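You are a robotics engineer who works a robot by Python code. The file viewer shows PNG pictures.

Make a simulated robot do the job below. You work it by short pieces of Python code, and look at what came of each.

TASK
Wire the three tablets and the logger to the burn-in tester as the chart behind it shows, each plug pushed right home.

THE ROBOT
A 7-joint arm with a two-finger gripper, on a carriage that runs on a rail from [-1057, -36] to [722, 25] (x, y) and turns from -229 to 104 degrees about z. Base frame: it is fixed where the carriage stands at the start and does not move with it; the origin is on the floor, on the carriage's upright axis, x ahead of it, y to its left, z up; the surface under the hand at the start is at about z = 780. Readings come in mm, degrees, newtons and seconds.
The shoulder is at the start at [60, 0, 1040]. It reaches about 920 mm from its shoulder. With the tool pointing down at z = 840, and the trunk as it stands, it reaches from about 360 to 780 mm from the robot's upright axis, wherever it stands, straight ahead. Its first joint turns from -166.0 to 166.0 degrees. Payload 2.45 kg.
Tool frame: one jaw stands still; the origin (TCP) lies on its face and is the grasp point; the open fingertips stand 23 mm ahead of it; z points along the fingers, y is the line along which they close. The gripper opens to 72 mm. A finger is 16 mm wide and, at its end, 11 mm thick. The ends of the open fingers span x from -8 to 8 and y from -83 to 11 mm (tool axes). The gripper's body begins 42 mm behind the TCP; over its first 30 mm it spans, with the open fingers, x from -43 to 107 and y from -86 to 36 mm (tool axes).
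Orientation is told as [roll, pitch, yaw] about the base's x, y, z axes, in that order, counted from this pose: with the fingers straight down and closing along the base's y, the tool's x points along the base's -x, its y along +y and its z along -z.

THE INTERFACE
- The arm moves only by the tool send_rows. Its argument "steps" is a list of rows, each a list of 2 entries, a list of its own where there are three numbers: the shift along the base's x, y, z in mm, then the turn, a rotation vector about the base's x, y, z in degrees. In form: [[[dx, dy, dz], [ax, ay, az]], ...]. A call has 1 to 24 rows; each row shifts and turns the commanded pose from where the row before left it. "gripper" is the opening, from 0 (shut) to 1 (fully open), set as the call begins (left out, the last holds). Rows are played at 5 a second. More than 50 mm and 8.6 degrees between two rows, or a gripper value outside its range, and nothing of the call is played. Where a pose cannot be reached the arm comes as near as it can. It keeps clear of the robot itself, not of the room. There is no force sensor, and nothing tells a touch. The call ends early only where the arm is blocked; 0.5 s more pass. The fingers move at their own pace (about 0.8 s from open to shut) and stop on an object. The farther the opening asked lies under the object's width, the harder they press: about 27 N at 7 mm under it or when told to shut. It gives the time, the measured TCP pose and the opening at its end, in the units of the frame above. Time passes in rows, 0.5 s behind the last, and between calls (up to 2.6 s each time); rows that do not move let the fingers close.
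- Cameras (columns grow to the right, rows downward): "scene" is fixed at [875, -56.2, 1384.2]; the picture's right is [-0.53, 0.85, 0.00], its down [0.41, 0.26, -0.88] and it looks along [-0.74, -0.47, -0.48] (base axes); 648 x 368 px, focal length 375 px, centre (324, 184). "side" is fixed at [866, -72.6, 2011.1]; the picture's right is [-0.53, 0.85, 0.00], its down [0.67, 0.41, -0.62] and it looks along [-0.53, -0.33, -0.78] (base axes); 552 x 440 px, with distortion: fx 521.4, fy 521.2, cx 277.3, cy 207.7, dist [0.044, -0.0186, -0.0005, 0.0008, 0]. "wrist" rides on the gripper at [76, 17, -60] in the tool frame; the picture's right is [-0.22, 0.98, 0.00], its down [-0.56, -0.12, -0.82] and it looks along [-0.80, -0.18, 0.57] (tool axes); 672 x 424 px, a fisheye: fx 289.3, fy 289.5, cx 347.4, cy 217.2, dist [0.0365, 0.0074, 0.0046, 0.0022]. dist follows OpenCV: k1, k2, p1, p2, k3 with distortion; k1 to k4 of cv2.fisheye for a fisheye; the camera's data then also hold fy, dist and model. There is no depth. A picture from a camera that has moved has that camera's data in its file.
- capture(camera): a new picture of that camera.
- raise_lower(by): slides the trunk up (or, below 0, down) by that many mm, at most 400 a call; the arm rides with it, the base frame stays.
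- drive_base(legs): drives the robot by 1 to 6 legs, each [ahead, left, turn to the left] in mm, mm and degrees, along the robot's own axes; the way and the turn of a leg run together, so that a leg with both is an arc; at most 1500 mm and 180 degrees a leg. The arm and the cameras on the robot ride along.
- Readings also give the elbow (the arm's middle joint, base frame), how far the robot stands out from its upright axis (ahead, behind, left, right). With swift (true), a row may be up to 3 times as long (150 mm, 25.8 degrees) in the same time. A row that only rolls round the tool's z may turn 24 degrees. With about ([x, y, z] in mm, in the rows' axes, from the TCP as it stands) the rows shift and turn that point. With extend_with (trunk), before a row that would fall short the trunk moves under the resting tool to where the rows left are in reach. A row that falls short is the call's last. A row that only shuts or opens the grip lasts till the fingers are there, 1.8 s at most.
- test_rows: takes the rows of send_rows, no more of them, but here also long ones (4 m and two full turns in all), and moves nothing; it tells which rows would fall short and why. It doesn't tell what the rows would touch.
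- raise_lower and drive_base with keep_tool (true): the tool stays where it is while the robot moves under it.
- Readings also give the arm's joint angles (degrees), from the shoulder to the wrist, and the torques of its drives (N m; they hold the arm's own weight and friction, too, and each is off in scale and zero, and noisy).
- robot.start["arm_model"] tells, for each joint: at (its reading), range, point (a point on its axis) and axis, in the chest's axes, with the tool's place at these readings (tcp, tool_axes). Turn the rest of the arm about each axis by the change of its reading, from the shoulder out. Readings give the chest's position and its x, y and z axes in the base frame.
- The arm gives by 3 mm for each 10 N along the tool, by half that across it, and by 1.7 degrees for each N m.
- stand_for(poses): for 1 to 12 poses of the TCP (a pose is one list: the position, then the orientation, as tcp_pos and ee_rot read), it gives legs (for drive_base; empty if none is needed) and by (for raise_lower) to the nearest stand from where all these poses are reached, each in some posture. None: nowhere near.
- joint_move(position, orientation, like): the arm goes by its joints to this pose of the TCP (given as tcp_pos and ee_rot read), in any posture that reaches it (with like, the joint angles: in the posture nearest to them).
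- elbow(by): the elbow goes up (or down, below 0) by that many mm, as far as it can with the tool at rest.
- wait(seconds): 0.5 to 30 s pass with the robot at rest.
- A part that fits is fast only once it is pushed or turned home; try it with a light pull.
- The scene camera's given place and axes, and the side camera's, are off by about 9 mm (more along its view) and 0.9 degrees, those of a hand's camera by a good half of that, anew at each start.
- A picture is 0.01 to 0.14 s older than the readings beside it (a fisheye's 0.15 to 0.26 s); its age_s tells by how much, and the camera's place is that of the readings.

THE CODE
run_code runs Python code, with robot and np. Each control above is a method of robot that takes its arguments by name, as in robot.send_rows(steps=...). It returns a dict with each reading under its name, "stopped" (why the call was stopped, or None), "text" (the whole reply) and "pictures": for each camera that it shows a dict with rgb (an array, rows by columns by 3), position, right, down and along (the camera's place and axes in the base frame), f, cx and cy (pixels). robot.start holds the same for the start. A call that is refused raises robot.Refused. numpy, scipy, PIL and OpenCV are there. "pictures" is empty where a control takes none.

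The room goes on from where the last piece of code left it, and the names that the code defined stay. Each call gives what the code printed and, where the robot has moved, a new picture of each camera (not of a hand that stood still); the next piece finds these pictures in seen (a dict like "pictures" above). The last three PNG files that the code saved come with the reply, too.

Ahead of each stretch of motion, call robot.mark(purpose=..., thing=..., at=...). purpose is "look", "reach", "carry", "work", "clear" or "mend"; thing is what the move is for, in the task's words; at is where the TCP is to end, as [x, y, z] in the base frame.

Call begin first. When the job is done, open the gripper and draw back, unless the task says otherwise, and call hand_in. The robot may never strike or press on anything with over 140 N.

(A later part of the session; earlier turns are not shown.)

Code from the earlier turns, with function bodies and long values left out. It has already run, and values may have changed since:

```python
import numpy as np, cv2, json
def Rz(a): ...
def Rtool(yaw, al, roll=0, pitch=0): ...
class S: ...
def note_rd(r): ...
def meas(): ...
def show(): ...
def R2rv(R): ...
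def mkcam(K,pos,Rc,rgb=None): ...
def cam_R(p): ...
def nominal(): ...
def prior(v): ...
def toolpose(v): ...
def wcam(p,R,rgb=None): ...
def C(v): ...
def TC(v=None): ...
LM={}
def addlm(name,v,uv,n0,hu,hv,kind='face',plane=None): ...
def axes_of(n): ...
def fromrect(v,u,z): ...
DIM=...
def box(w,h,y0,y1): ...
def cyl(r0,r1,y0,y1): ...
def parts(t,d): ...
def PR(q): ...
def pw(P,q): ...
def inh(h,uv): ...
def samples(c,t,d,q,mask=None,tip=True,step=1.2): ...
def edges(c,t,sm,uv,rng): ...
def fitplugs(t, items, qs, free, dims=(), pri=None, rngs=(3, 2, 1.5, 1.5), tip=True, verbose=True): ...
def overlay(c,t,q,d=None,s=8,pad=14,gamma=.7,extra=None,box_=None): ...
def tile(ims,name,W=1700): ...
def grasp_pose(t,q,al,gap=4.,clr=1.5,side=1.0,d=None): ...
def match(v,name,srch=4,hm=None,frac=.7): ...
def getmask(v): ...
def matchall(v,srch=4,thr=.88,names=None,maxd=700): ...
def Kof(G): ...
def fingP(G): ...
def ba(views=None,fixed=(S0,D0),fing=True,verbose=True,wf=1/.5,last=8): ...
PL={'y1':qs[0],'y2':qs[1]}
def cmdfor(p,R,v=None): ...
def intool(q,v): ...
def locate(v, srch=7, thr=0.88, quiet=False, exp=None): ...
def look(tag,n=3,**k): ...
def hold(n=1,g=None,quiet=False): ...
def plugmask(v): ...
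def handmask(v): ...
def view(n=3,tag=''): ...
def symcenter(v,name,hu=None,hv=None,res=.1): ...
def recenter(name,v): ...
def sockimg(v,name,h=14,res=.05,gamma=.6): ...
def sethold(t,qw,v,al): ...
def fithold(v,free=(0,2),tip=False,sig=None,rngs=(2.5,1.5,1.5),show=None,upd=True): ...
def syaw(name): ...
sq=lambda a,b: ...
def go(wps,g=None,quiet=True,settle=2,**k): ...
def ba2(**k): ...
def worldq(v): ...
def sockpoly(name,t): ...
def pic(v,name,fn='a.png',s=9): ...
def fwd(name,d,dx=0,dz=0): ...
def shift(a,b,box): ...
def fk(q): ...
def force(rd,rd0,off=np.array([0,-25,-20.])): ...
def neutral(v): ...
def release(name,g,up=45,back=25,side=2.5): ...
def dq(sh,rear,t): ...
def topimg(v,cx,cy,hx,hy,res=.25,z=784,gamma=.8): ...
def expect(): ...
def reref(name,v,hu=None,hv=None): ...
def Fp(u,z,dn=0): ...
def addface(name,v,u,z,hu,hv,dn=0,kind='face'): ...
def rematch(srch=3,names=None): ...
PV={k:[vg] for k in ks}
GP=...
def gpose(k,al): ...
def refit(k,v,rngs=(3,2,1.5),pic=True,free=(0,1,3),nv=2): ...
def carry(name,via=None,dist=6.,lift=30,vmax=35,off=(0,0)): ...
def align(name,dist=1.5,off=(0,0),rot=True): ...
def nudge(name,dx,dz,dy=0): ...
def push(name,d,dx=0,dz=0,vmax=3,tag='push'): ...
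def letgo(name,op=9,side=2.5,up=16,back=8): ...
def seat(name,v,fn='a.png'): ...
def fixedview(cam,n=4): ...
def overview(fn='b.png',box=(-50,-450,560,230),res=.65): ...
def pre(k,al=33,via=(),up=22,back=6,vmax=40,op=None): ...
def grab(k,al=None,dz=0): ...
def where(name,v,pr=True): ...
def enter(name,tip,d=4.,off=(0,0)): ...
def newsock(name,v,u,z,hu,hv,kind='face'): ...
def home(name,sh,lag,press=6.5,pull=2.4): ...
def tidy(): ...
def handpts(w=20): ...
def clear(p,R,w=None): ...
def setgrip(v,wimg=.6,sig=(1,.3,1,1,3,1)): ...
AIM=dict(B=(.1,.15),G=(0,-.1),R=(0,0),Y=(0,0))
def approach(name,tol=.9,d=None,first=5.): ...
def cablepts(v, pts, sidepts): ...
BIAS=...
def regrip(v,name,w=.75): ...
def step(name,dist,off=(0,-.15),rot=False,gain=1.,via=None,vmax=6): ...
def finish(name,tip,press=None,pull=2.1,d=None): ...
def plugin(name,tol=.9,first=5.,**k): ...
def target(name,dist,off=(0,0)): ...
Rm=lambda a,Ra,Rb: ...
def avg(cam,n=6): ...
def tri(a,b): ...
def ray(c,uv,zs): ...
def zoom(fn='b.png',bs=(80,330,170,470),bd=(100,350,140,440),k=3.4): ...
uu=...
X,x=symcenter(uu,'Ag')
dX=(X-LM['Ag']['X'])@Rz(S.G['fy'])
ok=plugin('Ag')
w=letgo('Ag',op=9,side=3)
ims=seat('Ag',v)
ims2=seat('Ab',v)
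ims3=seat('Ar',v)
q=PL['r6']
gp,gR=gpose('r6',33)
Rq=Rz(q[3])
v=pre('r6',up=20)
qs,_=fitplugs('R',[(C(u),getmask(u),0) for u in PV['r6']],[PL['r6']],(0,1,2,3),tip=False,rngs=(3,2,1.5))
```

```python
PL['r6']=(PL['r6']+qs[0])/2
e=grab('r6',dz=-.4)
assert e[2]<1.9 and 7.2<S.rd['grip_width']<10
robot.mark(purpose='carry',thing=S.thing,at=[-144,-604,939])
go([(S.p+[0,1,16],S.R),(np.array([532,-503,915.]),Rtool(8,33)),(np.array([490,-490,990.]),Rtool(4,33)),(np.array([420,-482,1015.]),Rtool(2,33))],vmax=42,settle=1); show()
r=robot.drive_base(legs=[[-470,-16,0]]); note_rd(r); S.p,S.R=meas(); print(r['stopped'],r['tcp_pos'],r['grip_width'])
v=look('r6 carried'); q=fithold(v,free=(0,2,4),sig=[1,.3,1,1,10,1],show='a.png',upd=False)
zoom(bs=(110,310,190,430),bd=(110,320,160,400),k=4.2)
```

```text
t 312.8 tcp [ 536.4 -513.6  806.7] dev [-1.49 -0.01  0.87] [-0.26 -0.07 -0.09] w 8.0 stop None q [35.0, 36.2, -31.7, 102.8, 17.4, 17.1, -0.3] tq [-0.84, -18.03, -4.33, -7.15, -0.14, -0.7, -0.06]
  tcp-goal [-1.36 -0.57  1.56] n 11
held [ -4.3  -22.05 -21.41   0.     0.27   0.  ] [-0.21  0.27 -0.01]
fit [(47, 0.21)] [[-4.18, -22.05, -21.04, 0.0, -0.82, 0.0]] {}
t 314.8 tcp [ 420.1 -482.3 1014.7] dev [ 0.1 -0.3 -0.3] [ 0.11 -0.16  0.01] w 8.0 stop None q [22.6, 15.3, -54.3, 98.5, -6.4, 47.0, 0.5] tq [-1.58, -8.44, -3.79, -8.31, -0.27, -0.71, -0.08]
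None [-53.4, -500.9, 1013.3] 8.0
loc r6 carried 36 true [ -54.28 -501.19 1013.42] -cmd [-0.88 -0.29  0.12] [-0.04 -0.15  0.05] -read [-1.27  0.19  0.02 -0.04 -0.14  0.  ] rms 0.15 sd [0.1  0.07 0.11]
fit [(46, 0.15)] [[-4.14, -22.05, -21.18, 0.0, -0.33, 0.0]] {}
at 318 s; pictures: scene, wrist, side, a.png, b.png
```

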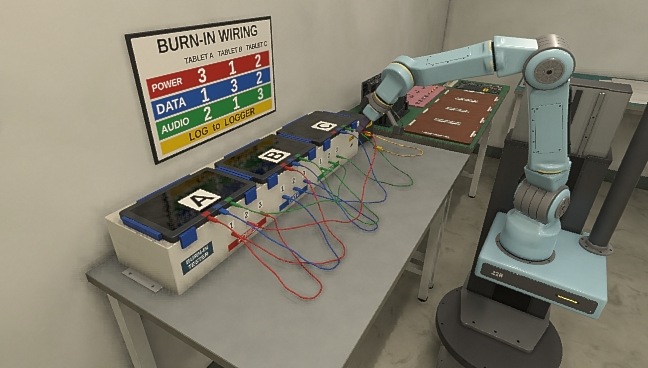

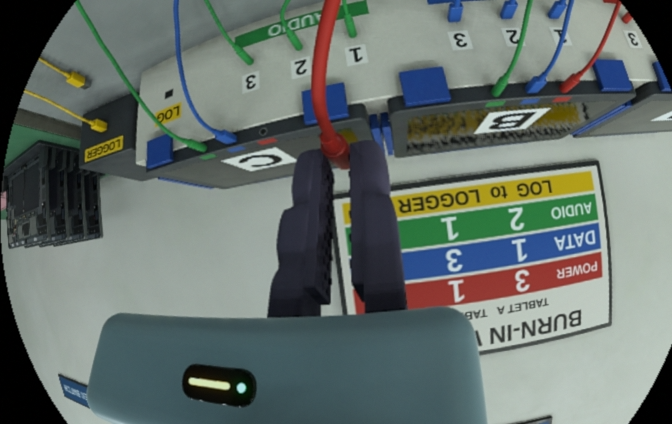

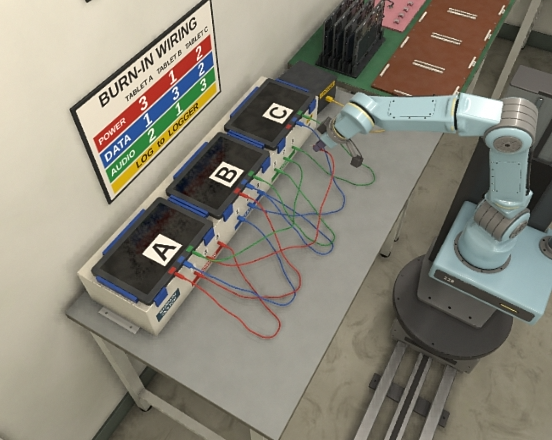

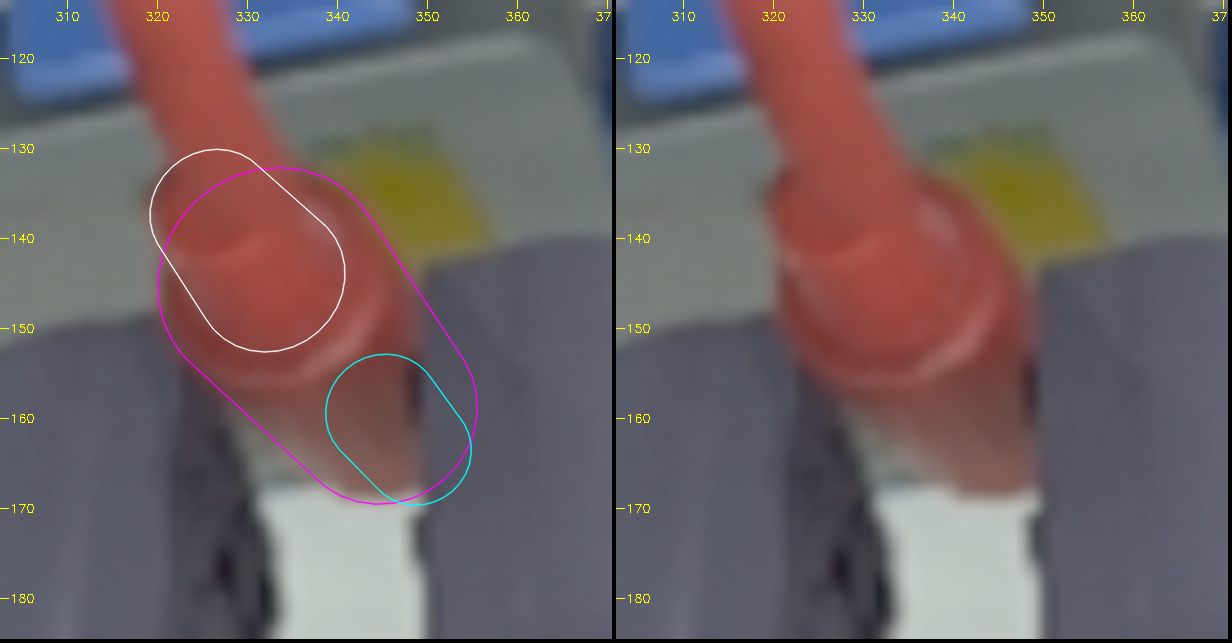

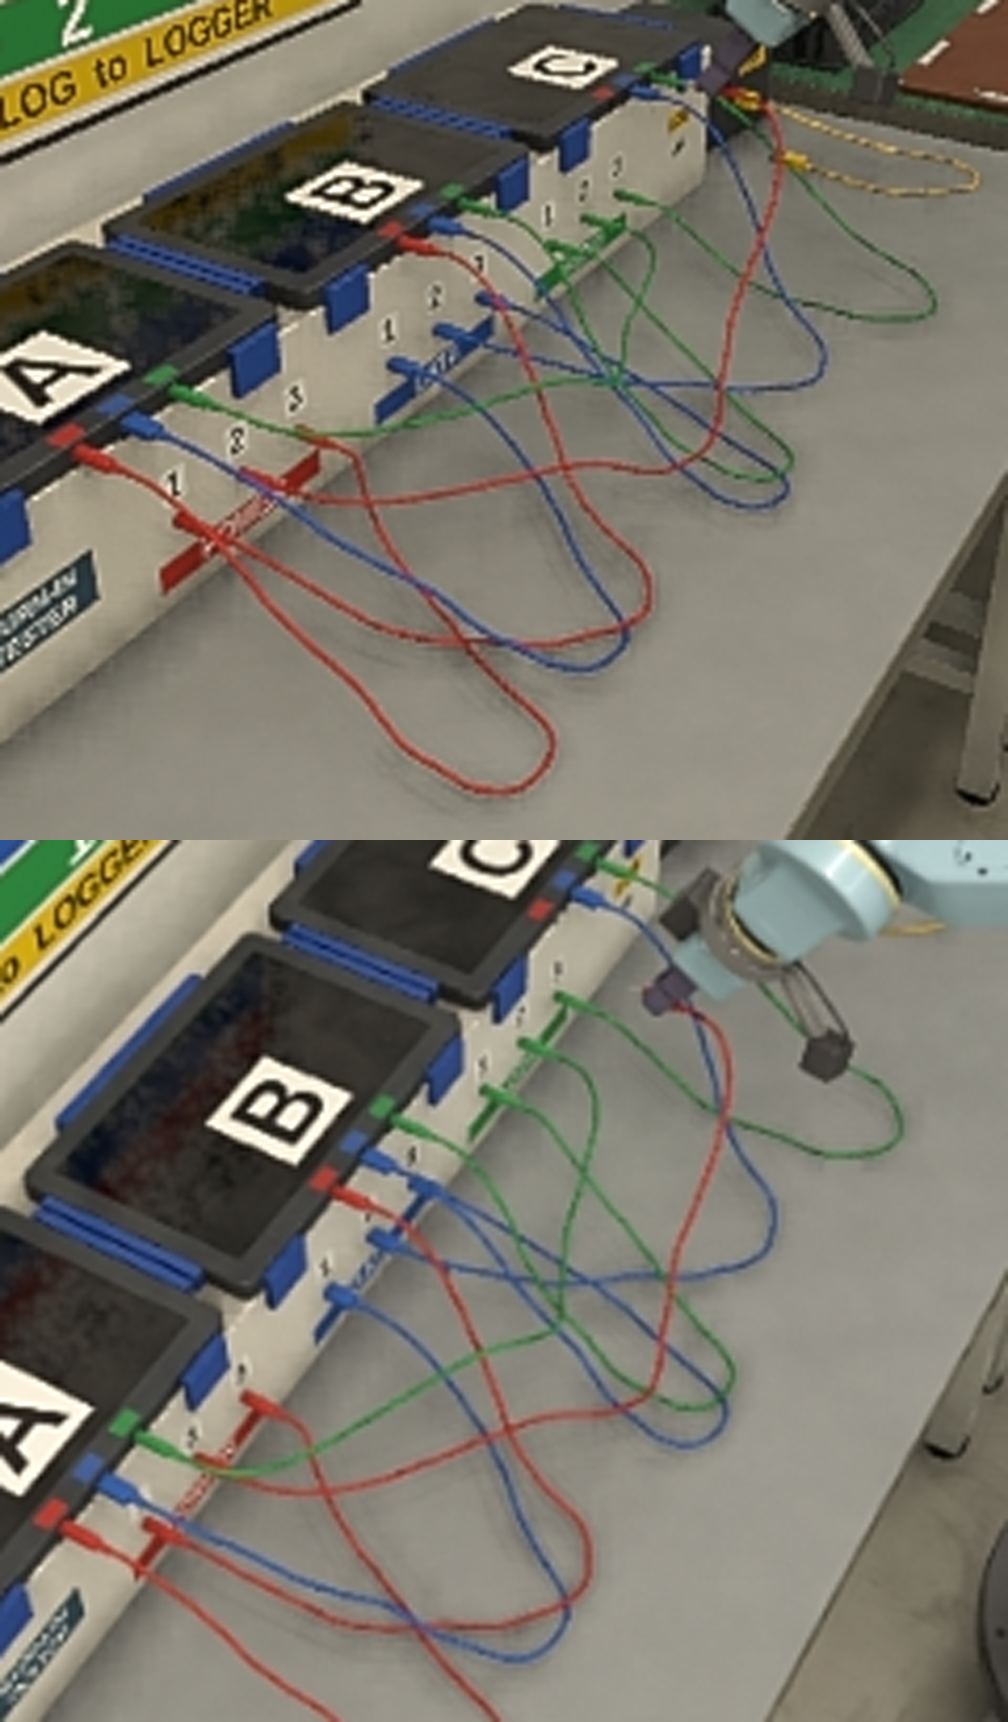

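```python
for tg in ['A2 out','r6 carried']:
    uu=[x for x in S.views if x['tag']==tg][-1]
    X,x=symcenter(uu,'Cr'); print(tg,'Cr' in uu['obs'],((X-LM['Cr']['X'])@Rz(S.G['fy'])).round(2),(C(uu)['position']-LM['Cr']['X']).round())
regrip(v,'Cr',.6)
S.tmouth=S.rd['time_s']+.1
name='Cr'; p,R=cmdfor(*target(name,DIM['R']['Lt']+9)); print(p,clear(p,R,w=9),clear(p+[0,-18,0],R,w=9),clear(p+[3,-18,0],R,w=18))
v=carry(name,dist=9,via=[(np.array([-105,-555,970.]),R),(p+[3,14,2],R)],vmax=26)
regrip(v,name,.9); where(name,v); pic(v,name)
```

```text
A2 out True [-0.13  0.    0.1 ] [-39. 223.  64.]
r6 carried True [-0.07 -0.    0.19] [107. 244. 104.]
fit [(46, 0.15)] [[-4.14, -22.05, -21.18, 0.0, -0.33, 0.0]] {}
[-145.58928197 -608.22942011  939.26747646] {'Cb': 15.2, 'face': 20.4} {'Cb': 14.6, 'face': 2.5} {'Cb': 8.6, 'face': 2.4}
t 320.7 tcp [-145.2 -609.8  939.5] dev [ 0.39 -1.57  0.23] [ 0.22 -0.31 -0.27] w 8.0 stop None q [54.7, 27.6, -37.9, 91.9, 15.8, 39.8, -23.8] tq [-1.25, -16.45, -4.49, -8.11, -0.09, -0.71, -0.09]
loc Cr 9 27 true [-145.05 -609.08  939.11] -cmd [ 0.54 -0.85 -0.16] [ 0.18 -0.24 -0.27] -read [ 0.31  1.31 -0.04 -0.02  0.06 -0.02] rms 0.03 sd [0.06 0.04 0.07]
fit [(46, 0.21)] [[-4.09, -22.05, -20.53, 0.0, -1.86, 0.0]] {}
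   tip [1.36 8.5  0.45] shoulder [ 1.41 17.8   0.25] yaw,pitch,roll [-0.32 -1.23 -0.09]
at 321 s; pictures: scene, wrist, side, a.png
```

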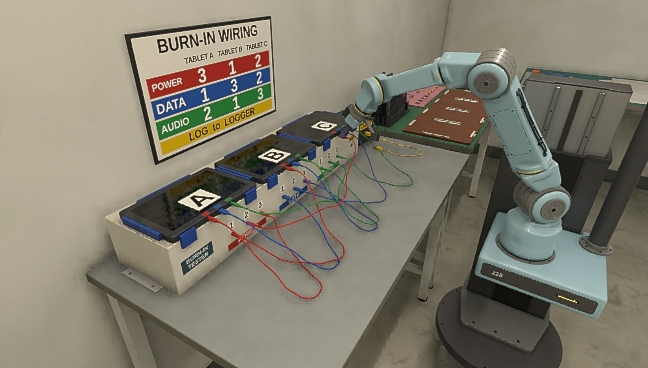

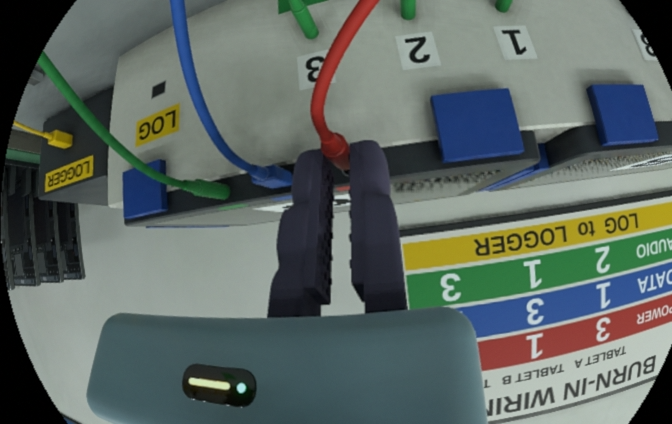

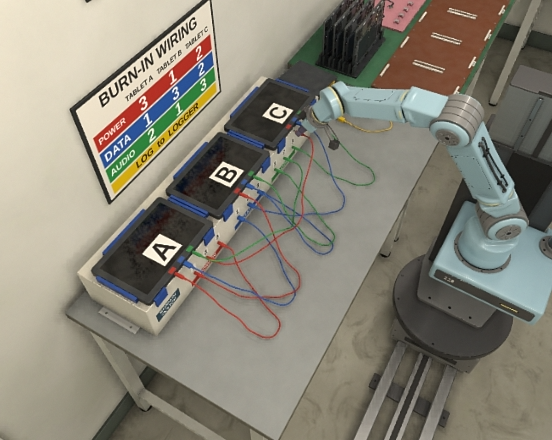

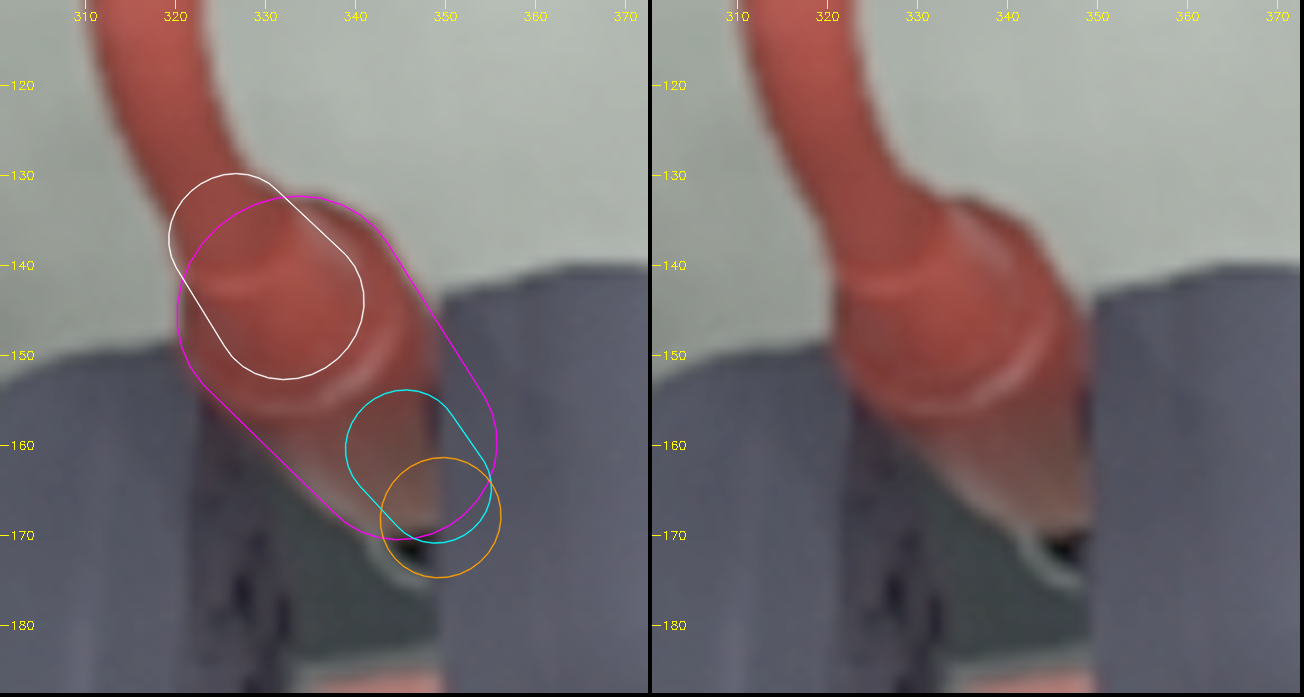

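```python
AIM['R']=(0,.1); ok=plugin('Cr'); print(ok)
for uu in S.views[-3:]: print(uu['tag']); seat('Cb',uu,None); seat('Cg',uu,None)
```

```text
step 5.0 bias [-0.28 -2.02 -0.34] n 26
fit [(47, 0.21)] [[-4.12, -22.05, -20.63, 0.0, -1.65, 0.0]] {}
   tip [-0.77  3.8  -0.06] shoulder [-0.79 13.1  -0.07] yaw,pitch,roll [ 0.15 -0.06 -0.03]
step 1.8 bias [-0.2  -1.23 -0.36] n 26
fit [(46, 0.2)] [[-4.11, -22.05, -20.48, 0.0, -2.06, 0.0]] {}
   tip [0.11 2.59 0.24] shoulder [ 0.08 11.89  0.19] yaw,pitch,roll [ 0.17 -0.37 -0.02]
in lag [0.38 2.24 0.96] F [ 0.9 -2.8  0.4]
   tip [ 0.38 -2.23  1.05] shoulder [0.36 7.07 1.  ] yaw,pitch,roll [ 0.11 -0.28 -0.02]
fit [(47, 0.19)] [[-4.14, -22.05, -20.66, 0.0, -1.63, 0.0]] {}
home lag [0.71 6.94 1.1 ] F [  1.1 -19.3   2. ] w 8.0
   tip [  0.27 -10.03   0.43] shoulder [ 0.28 -0.73  0.53] yaw,pitch,roll [-0.03  0.57 -0.05]
   tab res {}
fit [(48, 0.18)] [[-4.25, -22.05, -20.51, 0.0, -2.79, 0.0]] {}
pull lag [ 0.61 -1.57  0.45] F [ 1.   5.5 -0.2] w 8.0
   tip [ 0.26 -9.99  0.47] shoulder [ 0.23 -0.69  0.36] yaw,pitch,roll [ 0.19 -0.7   0.05]
HOLDS
True
*Cr in
seat Cb [ 0.01 -0.61  0.  ] yaw -0.0 n [74]
seat Cg [ 0.06 -0.22  0.  ] yaw 1.0 n [85]
*Cr home
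seat Cb [ 0.16 -0.38  0.  ] yaw -0.3 n [82]
seat Cg [ 0.11 -0.27  0.  ] yaw 0.1 n [92]
*Cr pull
seat Cb [ 0.18 -0.15  0.  ] yaw -0.5 n [82]
seat Cg [ 0.19 -0.28  0.  ] yaw 0.9 n [92]
at 327 s; pictures: scene, wrist, side, a.png
```

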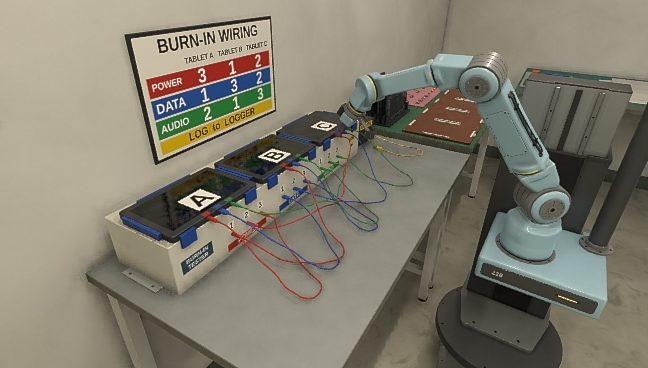

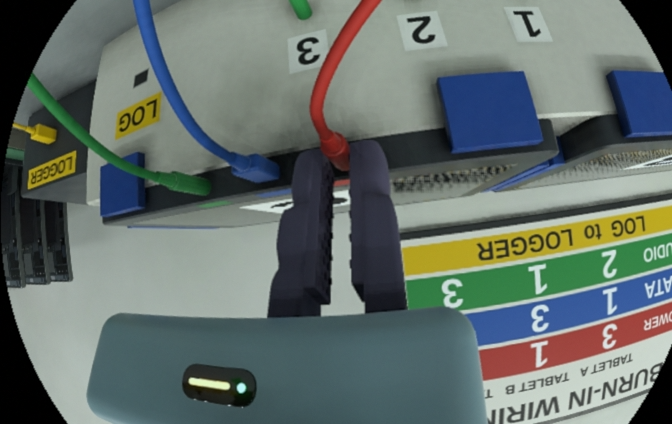

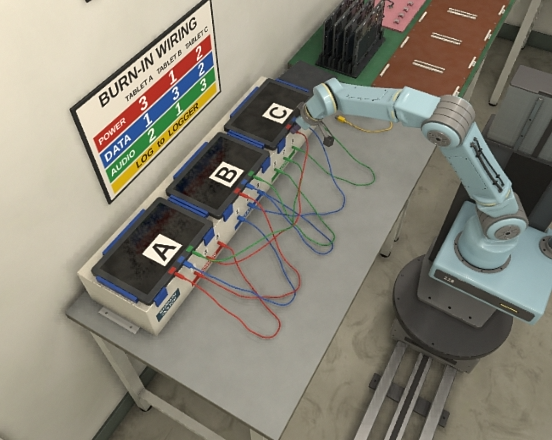

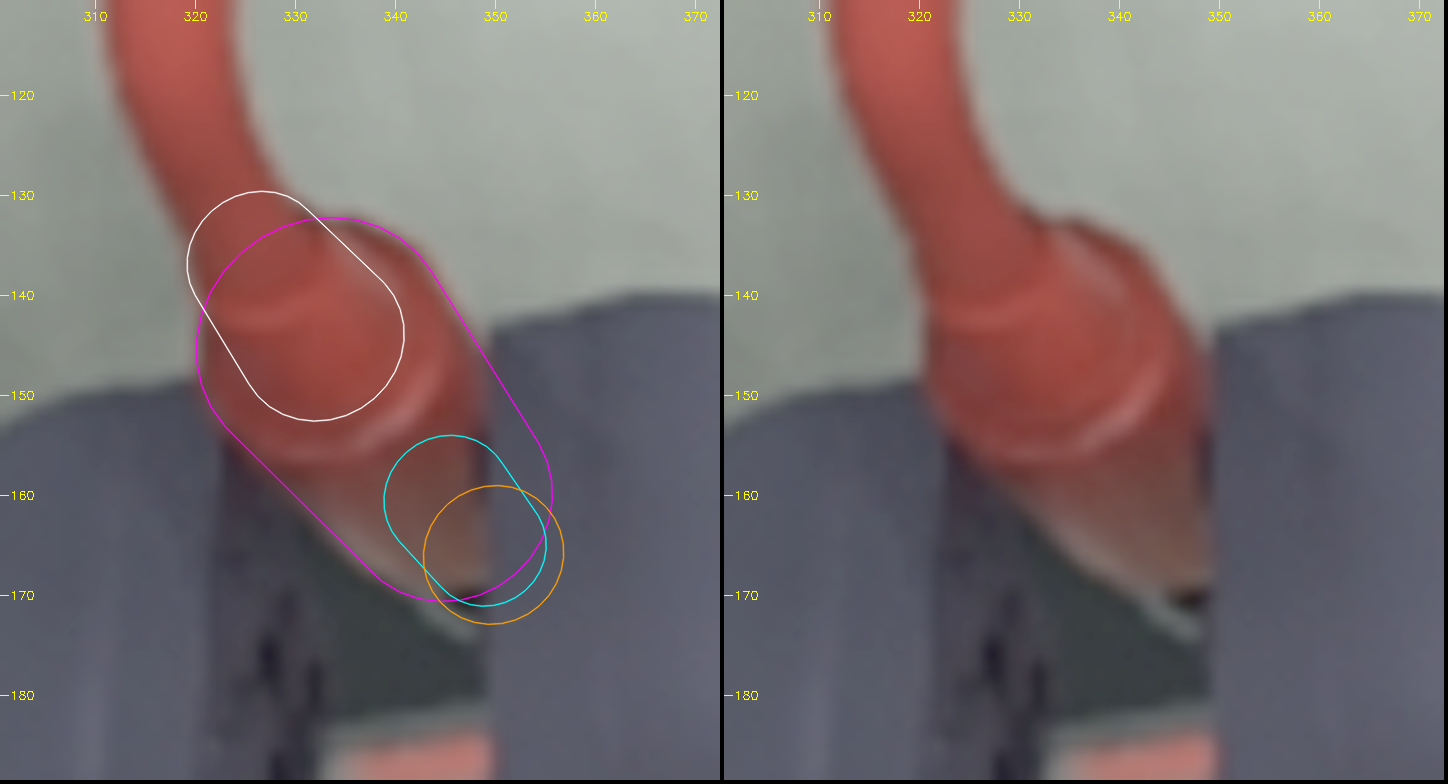

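```python
w=letgo('Cr',op=9,side=3)
go(w+[(np.array([-160,-595,978.]),Rtool(2,31)),(np.array([-300,-555,960.]),Rtool(2,24))],vmax=38,settle=3); v=look('Cr out'); ims=seat('Cr',v); ims2=seat('Cb',v); ims3=seat('Cg',v); tile(list(ims)+list(ims2)+list(ims3),'a.png')
PV['y1']=[]; refit('y1',v,nv=1,pic=False); tile(list(overlay(C(v),'Y',PL['y1'],s=9,pad=14))+list(seat('LGR',v,None)),'b.png')
gp,gR=gpose('y1',33); print(gp,clear(gp,gR,w=23),clear(gp+[0,6,22],gR,w=23))
```

```text
loc Cr out 34 true [-299.35 -555.05  959.26] -cmd [ 0.65 -0.05 -0.74] [ 0.03 -0.02  0.25] -read [ 0.54 -0.65 -0.22 -0.05 -0.04 -0.08] rms 0.08 sd [0.07 0.07 0.07]
seat Cr [ 0.53 -1.4   0.  ] yaw 0.7 n [54]
seat Cb [ 0.4  -0.94  0.  ] yaw -0.3 n [44]
seat Cg [ 0.2  -1.14  0.  ] yaw 0.1 n [45]
fit [(59, 0.1)] [[-407.0, -607.98, 785.57, -6.69, 0.0, 0.0]] {}
  moved [ 0.28 -1.67  0.   -9.    0.    0.  ]
seat LGR [-0.04  0.05  0.  ] yaw -0.1 n [43]
[-396.66181026 -585.79614018  805.51177781] {'face': 49.9} {'face': 55.9}
at 330 s; pictures: scene, wrist, side, a.png, b.png
```

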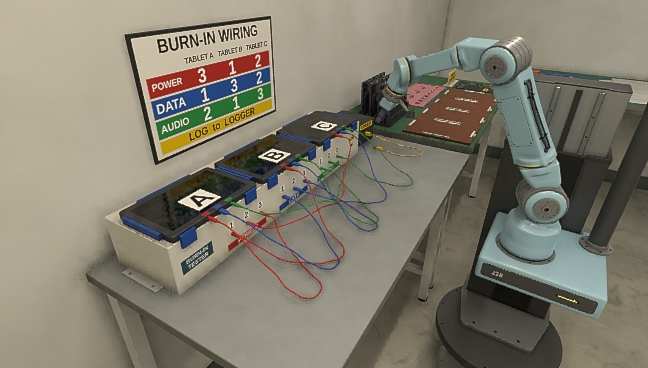

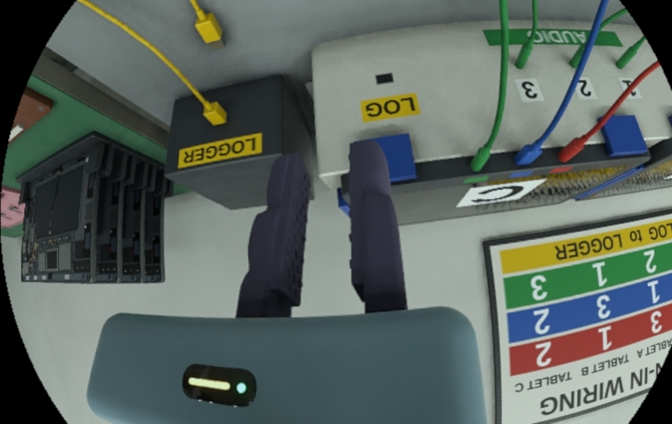

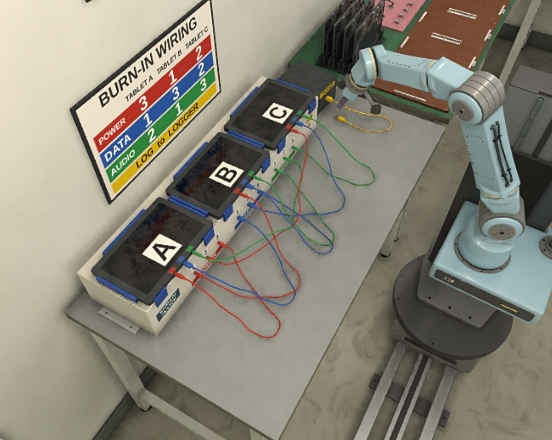

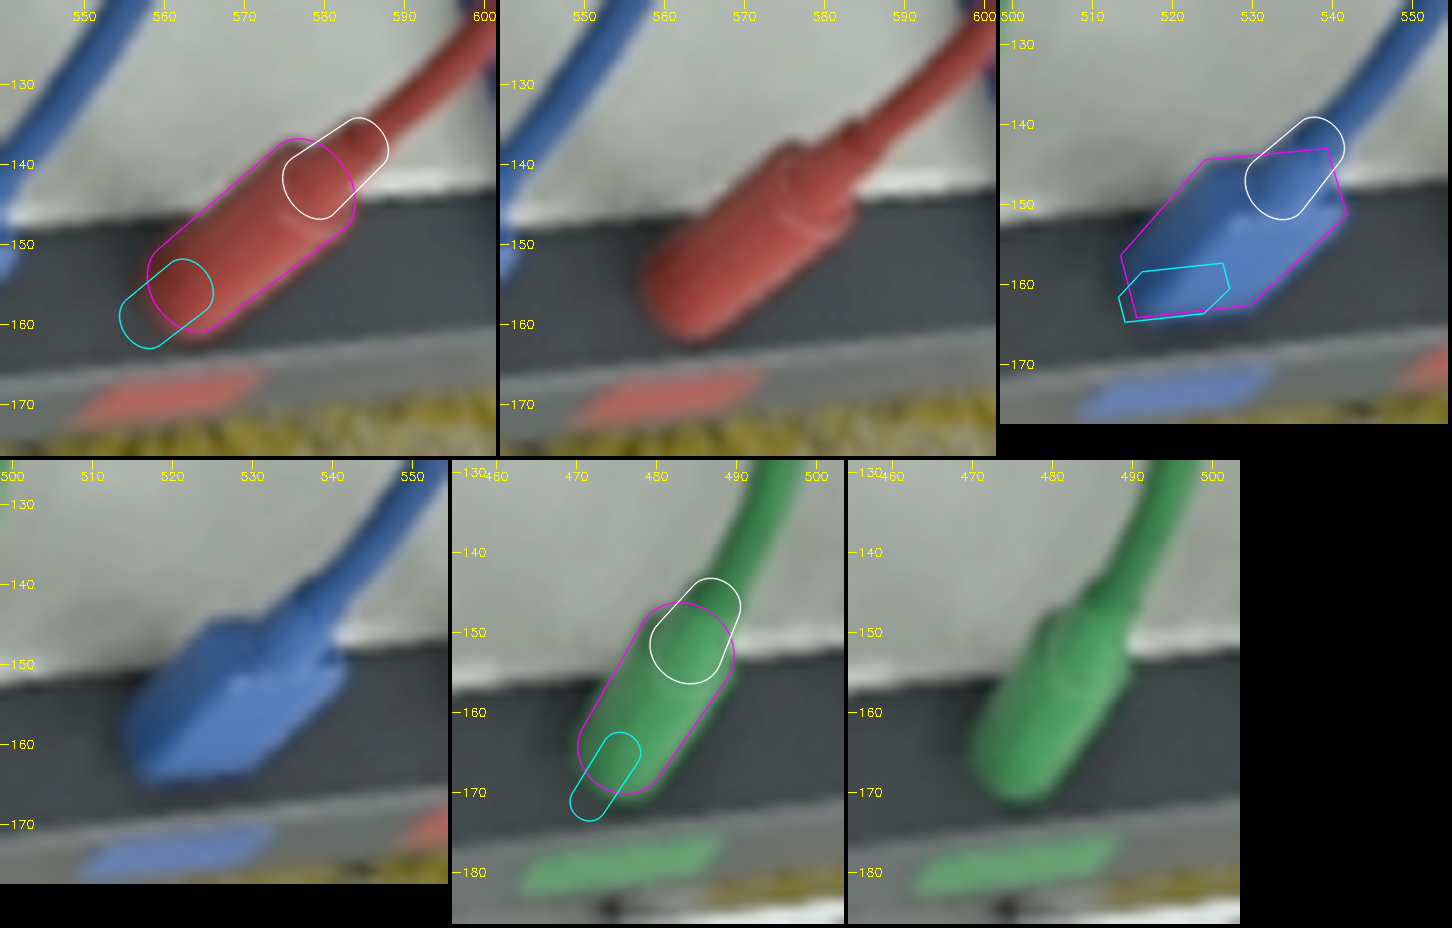

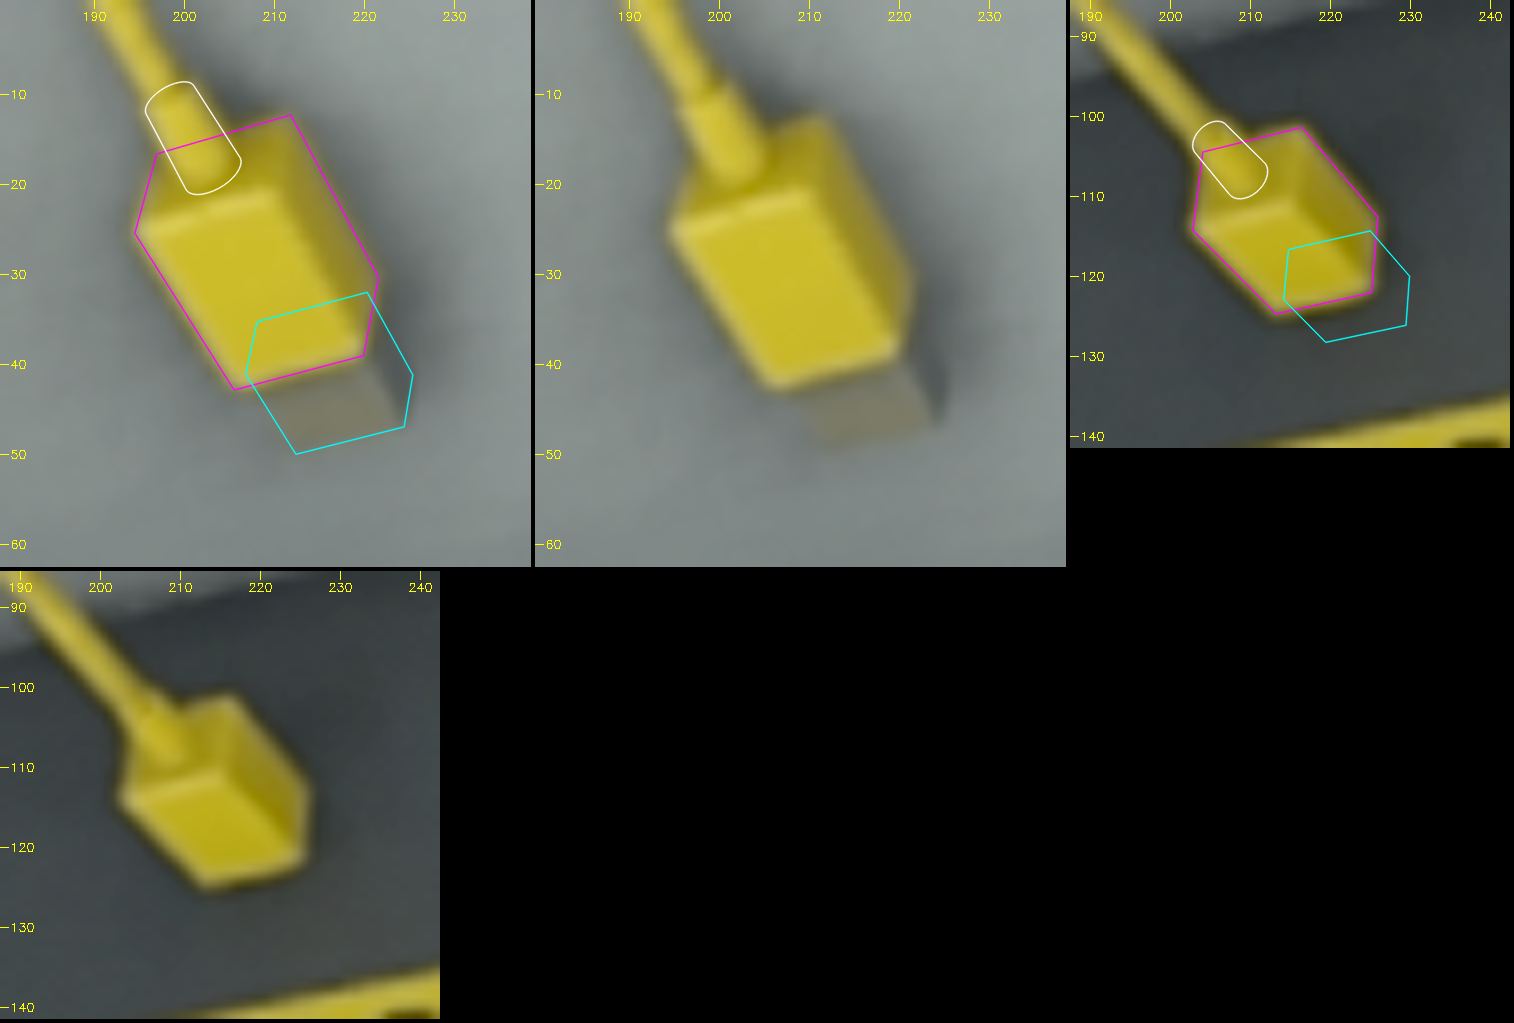

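```python
S.thing='yellow plug for LOG'
gp,gR=gpose('y1',33)
v=pre('y1',via=[(np.array([-375,-555,900.]),Rtool(-4,29))],up=22)
qs,_=fitplugs('Y',[(C(u),getmask(u),0) for u in PV['y1']],[PL['y1']],(0,1,2,3),tip=False,rngs=(3,2,1.5))
print(PL['y1'],LM['LOG']['ref'].get('tag'))
for uu in S.views[-40:]:
    if 'LOG' in uu.get('obs',{}) and np.linalg.norm(C(uu)['position']-LM['LOG']['X'])<260:
        X,x=symcenter(uu,'LOG'); print(uu['tag'],((X-LM['LOG']['X'])@Rz(S.G['fy'])).round(2),(C(uu)['position']-LM['LOG']['X']).round())
```

```text
loc y1 pre 9 true [-395.7  -580.51  828.08] -cmd [ 0.91 -0.72 -0.16] [-0.01  0.07 -0.09] -read [ 0.26  0.11 -0.24 -0.08 -0.01 -0.06] rms 0.04 sd [0.09 0.1  0.06]
fit [(61, 0.37), (98, 0.17)] [[-406.78, -609.23, 785.57, -6.06, 0.0, 0.0]] {}
  moved [ 0.22 -1.26  0.    0.64  0.    0.  ]
fit [(59, 0.16), (100, 0.15)] [[-406.27, -607.23, 786.69, -6.95, 0.0, 0.0]] {}
[-406.7807153  -609.23403788  785.56981073   -6.05839982    0.
    0.        ] A3 out
g5 shut [-0.01 -0.    0.01] [-55. 250. -20.]
A2 9 [-0.05 -0.   -0.01] [190. 147.  21.]
A2 4.5 [-0.07  0.    0.03] [194. 146.  26.]
A2 2.8 [-0.06  0.    0.02] [193. 142.  25.]
*A2 in [-0.11  0.   -0.  ] [193. 138.  25.]
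*A2 home [-0.09 -0.    0.01] [193. 125.  26.]
*A2 pull [-0.07  0.    0.  ] [192. 126.  24.]
Cr 9 [-0.09 -0.   -0.05] [142. 140. 113.]
Cr 5 [-0.09 -0.   -0.04] [139. 135. 115.]
Cr 1.8 [-0.1   0.   -0.04] [140. 134. 115.]
*Cr in [-0.1   0.   -0.05] [141. 129. 116.]
*Cr home [-0.08  0.   -0.05] [141. 120. 117.]
*Cr pull [-0.11  0.   -0.03] [141. 121. 115.]
Cr out [ 0.01  0.   -0.03] [-13. 192. 148.]
y1 pre [0.01 0.   0.02] [-94. 166.   2.]
at 331 s; pictures: scene, wrist, side, a.png
```

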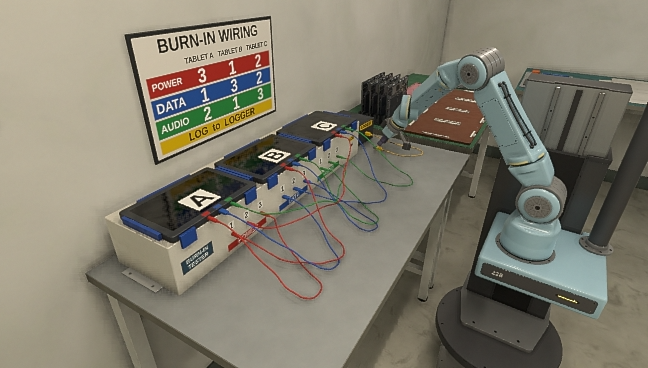

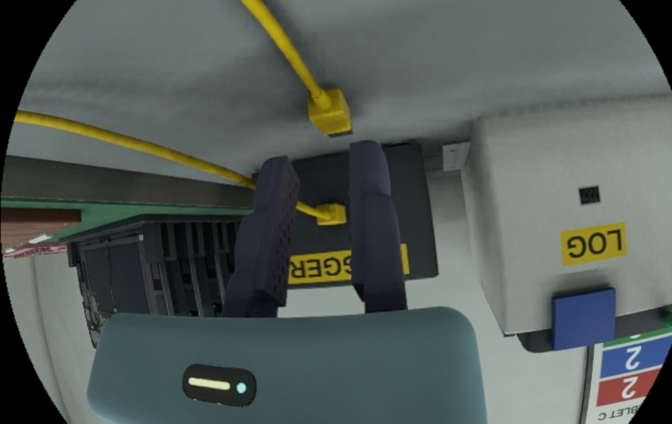

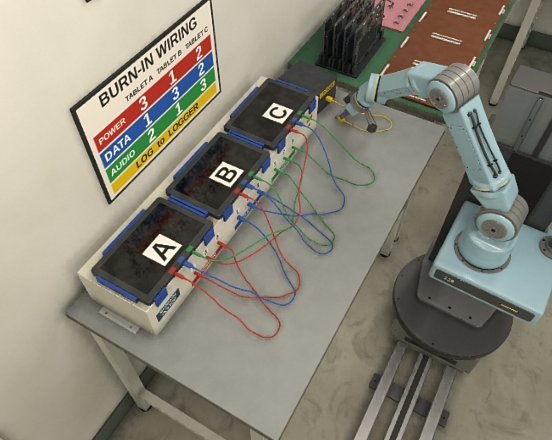

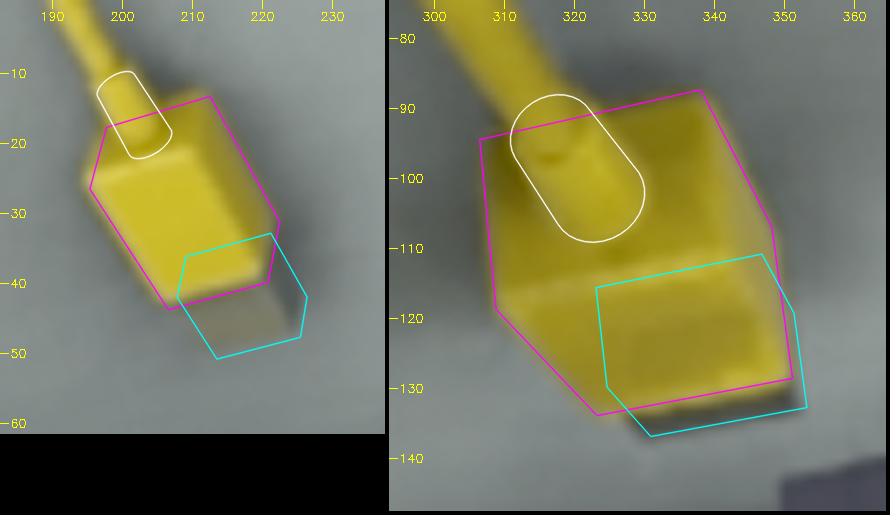

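```python
VV=[[x for x in S.views if x['tag']==tg][-1] for tg in ['A2 out','g5 pre','Cr out','y1 pre']]
qs,_=fitplugs('Y',[(C(u),getmask(u),0) for u in VV],[qs[0]],(0,1,2,3,4,5),tip=False,rngs=(3,2,1.5))
qs2,d2=fitplugs('Y',[(C(u),getmask(u),0) for u in VV],qs,(0,1,2,3,4,5),dims=['w','h','L'],tip=False,rngs=(2,1.5))
tile([overlay(C(u),'Y',qs[0],s=8,pad=10)[0] for u in VV],'a.png')
```

```text
fit [(42, 0.24), (24, 0.19), (60, 0.2), (100, 0.14)] [[-406.28, -607.26, 786.71, -6.95, -0.27, -0.0]] {}
fit [(43, 0.08), (26, 0.11), (61, 0.12), (99, 0.17)] [[-405.98, -607.02, 786.94, -5.61, -1.43, -1.03]] {'w': 12.96, 'h': 10.88, 'L': 20.57}
at 331 s; pictures: a.png
```

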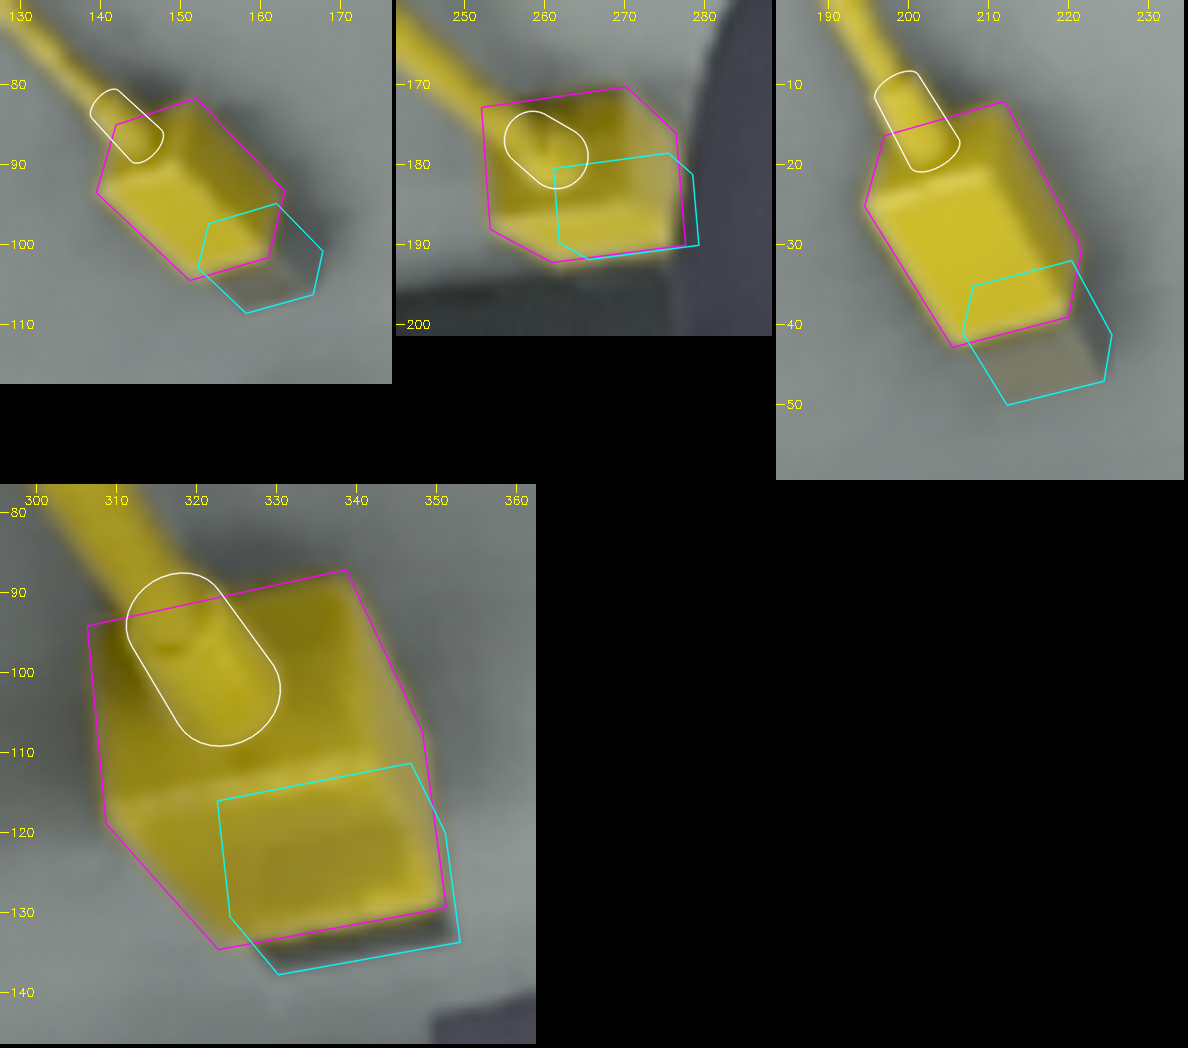

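```python
PL['y1']=np.array([-406.2,-607.2,786.7,-6.5,-.4,0]); GP['Y']['side']=1.6
e=grab('y1',dz=-.2)
name='LOG'; p,R=target(name,0); print(p,clear(p,R,w=13),clear(p+[0,20,0],R,w=13),clear(p+[2.5,0,0],R,w=23),clear(p+[2.5,8,16],R,w=23),clear(p+[-3,14,16],R,w=23))
```

```text
t 333.6 tcp [-395.7 -584.7  804.8] dev [ 0.56 -0.37 -1.81] [-0.01  0.07  0.01] w 12.9 stop None q [95.3, 33.1, -17.9, 103.9, 50.2, 22.0, -66.2] tq [-0.95, -17.98, -2.84, -7.47, 0.12, -0.49, -0.07]
  tcp-goal [-0.16  0.39 -0.26] n 5
held [ -6.48 -23.63 -19.46   0.    -0.46   0.  ] [-0.06 -0.46  0.01]
fit [(58, 0.17)] [[-6.4, -23.63, -18.62, 0.0, -1.73, 0.0]] {}
[-269.59197898 -628.74558943  854.83127902] {'Cg': 7.8, 'face': 4.3} {'Cg': 19.8, 'face': 24.2} {'Cg': 5.4, 'face': 4.2} {'Cg': 5.6, 'face': 12.2} {'Cg': 13.5, 'face': 18.3}
at 334 s; pictures: scene, wrist, side, a.png
```

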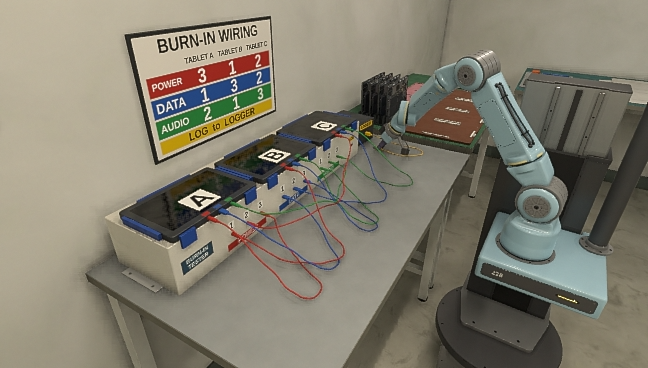

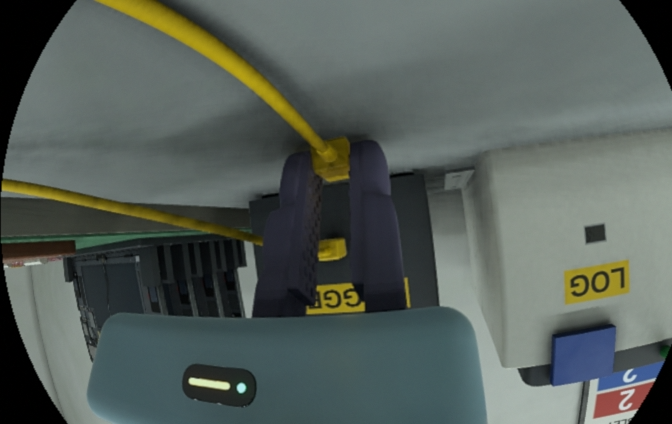

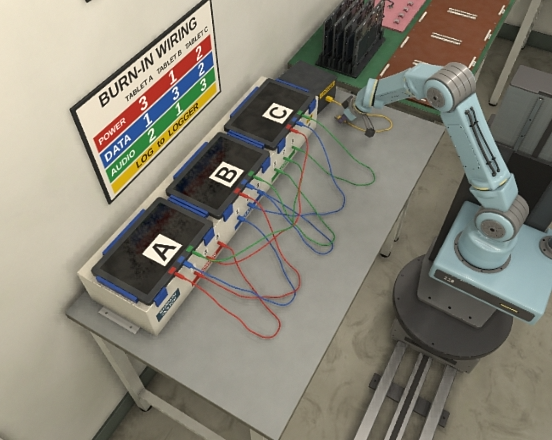

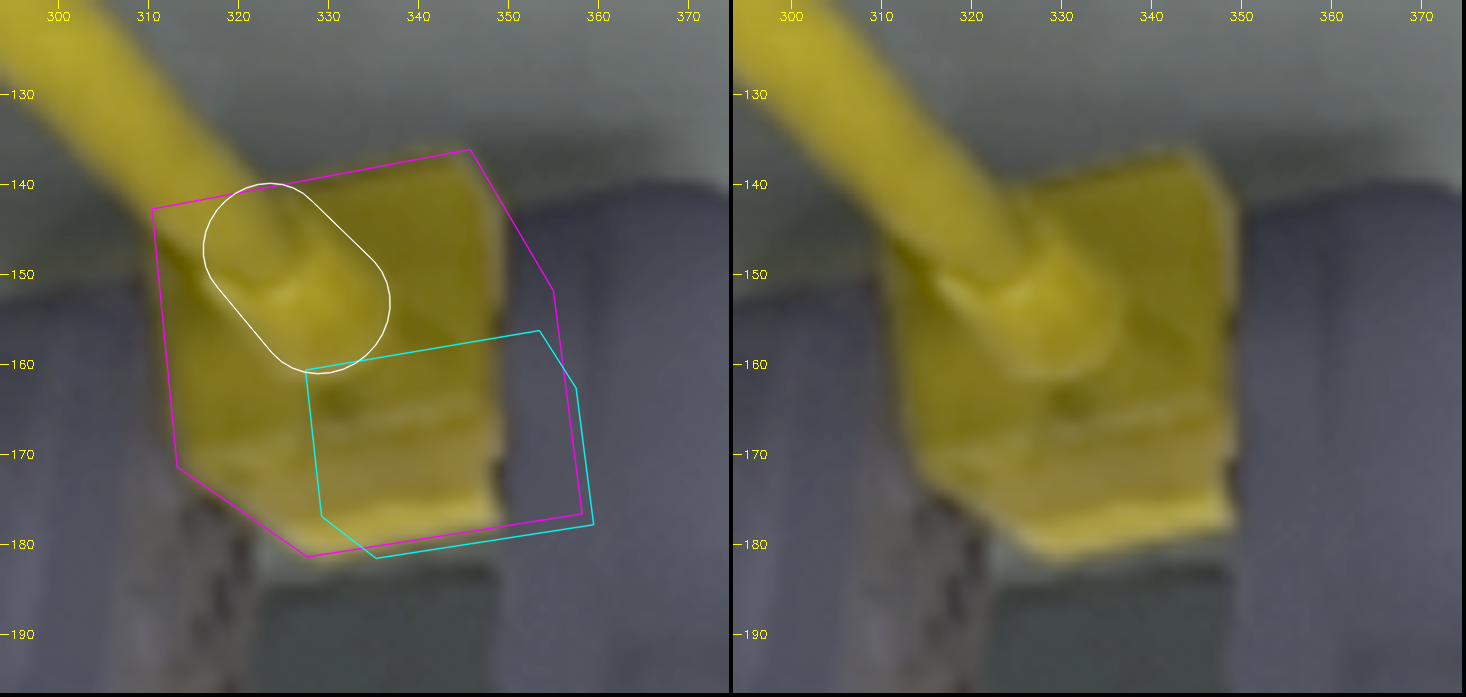

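```python
BIAS[('Y','face')]=(-.15,.3); regrip(S.views[-1],'LOG',.9)
S.tmouth=S.rd['time_s']+.1
name='LOG'; p,R=cmdfor(*target(name,DIM['Y']['Lt']+9)); print(p)
v=carry(name,dist=9,via=[(S.p+[2,0,14],S.R),(np.array([-350,-585,845.]),Rtool(-1,33)),(p+[-14,14,0],R),(p+[-1,6,0],R)])
regrip(v,name,.9); where(name,v); pic(v,name)
```

```text
fit [(58, 0.16)] [[-6.4, -23.63, -18.61, 0.0, -1.77, 0.0]] {}
[-271.13366072 -608.12165976  854.99301628]
t 335.5 tcp [-269.3 -606.5  855. ] dev [1.83 1.62 0.01] [0.07 0.06 0.14] w 12.9 stop None q [76.1, 30.3, -26.8, 100.3, 35.2, 30.1, -50.4] tq [-1.02, -17.58, -3.54, -7.49, 0.15, -0.58, -0.12]
loc LOG 9 11 true [-269.87 -606.09  854.8 ] -cmd [ 1.26  2.04 -0.19] [0.11 0.04 0.14] -read [-0.04  0.25 -0.23  0.02  0.03 -0.06] rms 0.06 sd [0.11 0.05 0.05]
fit [(59, 0.26)] [[-6.46, -23.63, -18.55, 0.0, -2.11, 0.0]] {}
   tip [ 0.62 11.34  0.38] shoulder [ 0.58 22.96  0.32] yaw,pitch,roll [ 0.17 -0.33 -0.02]
at 336 s; pictures: scene, wrist, side, a.png
```

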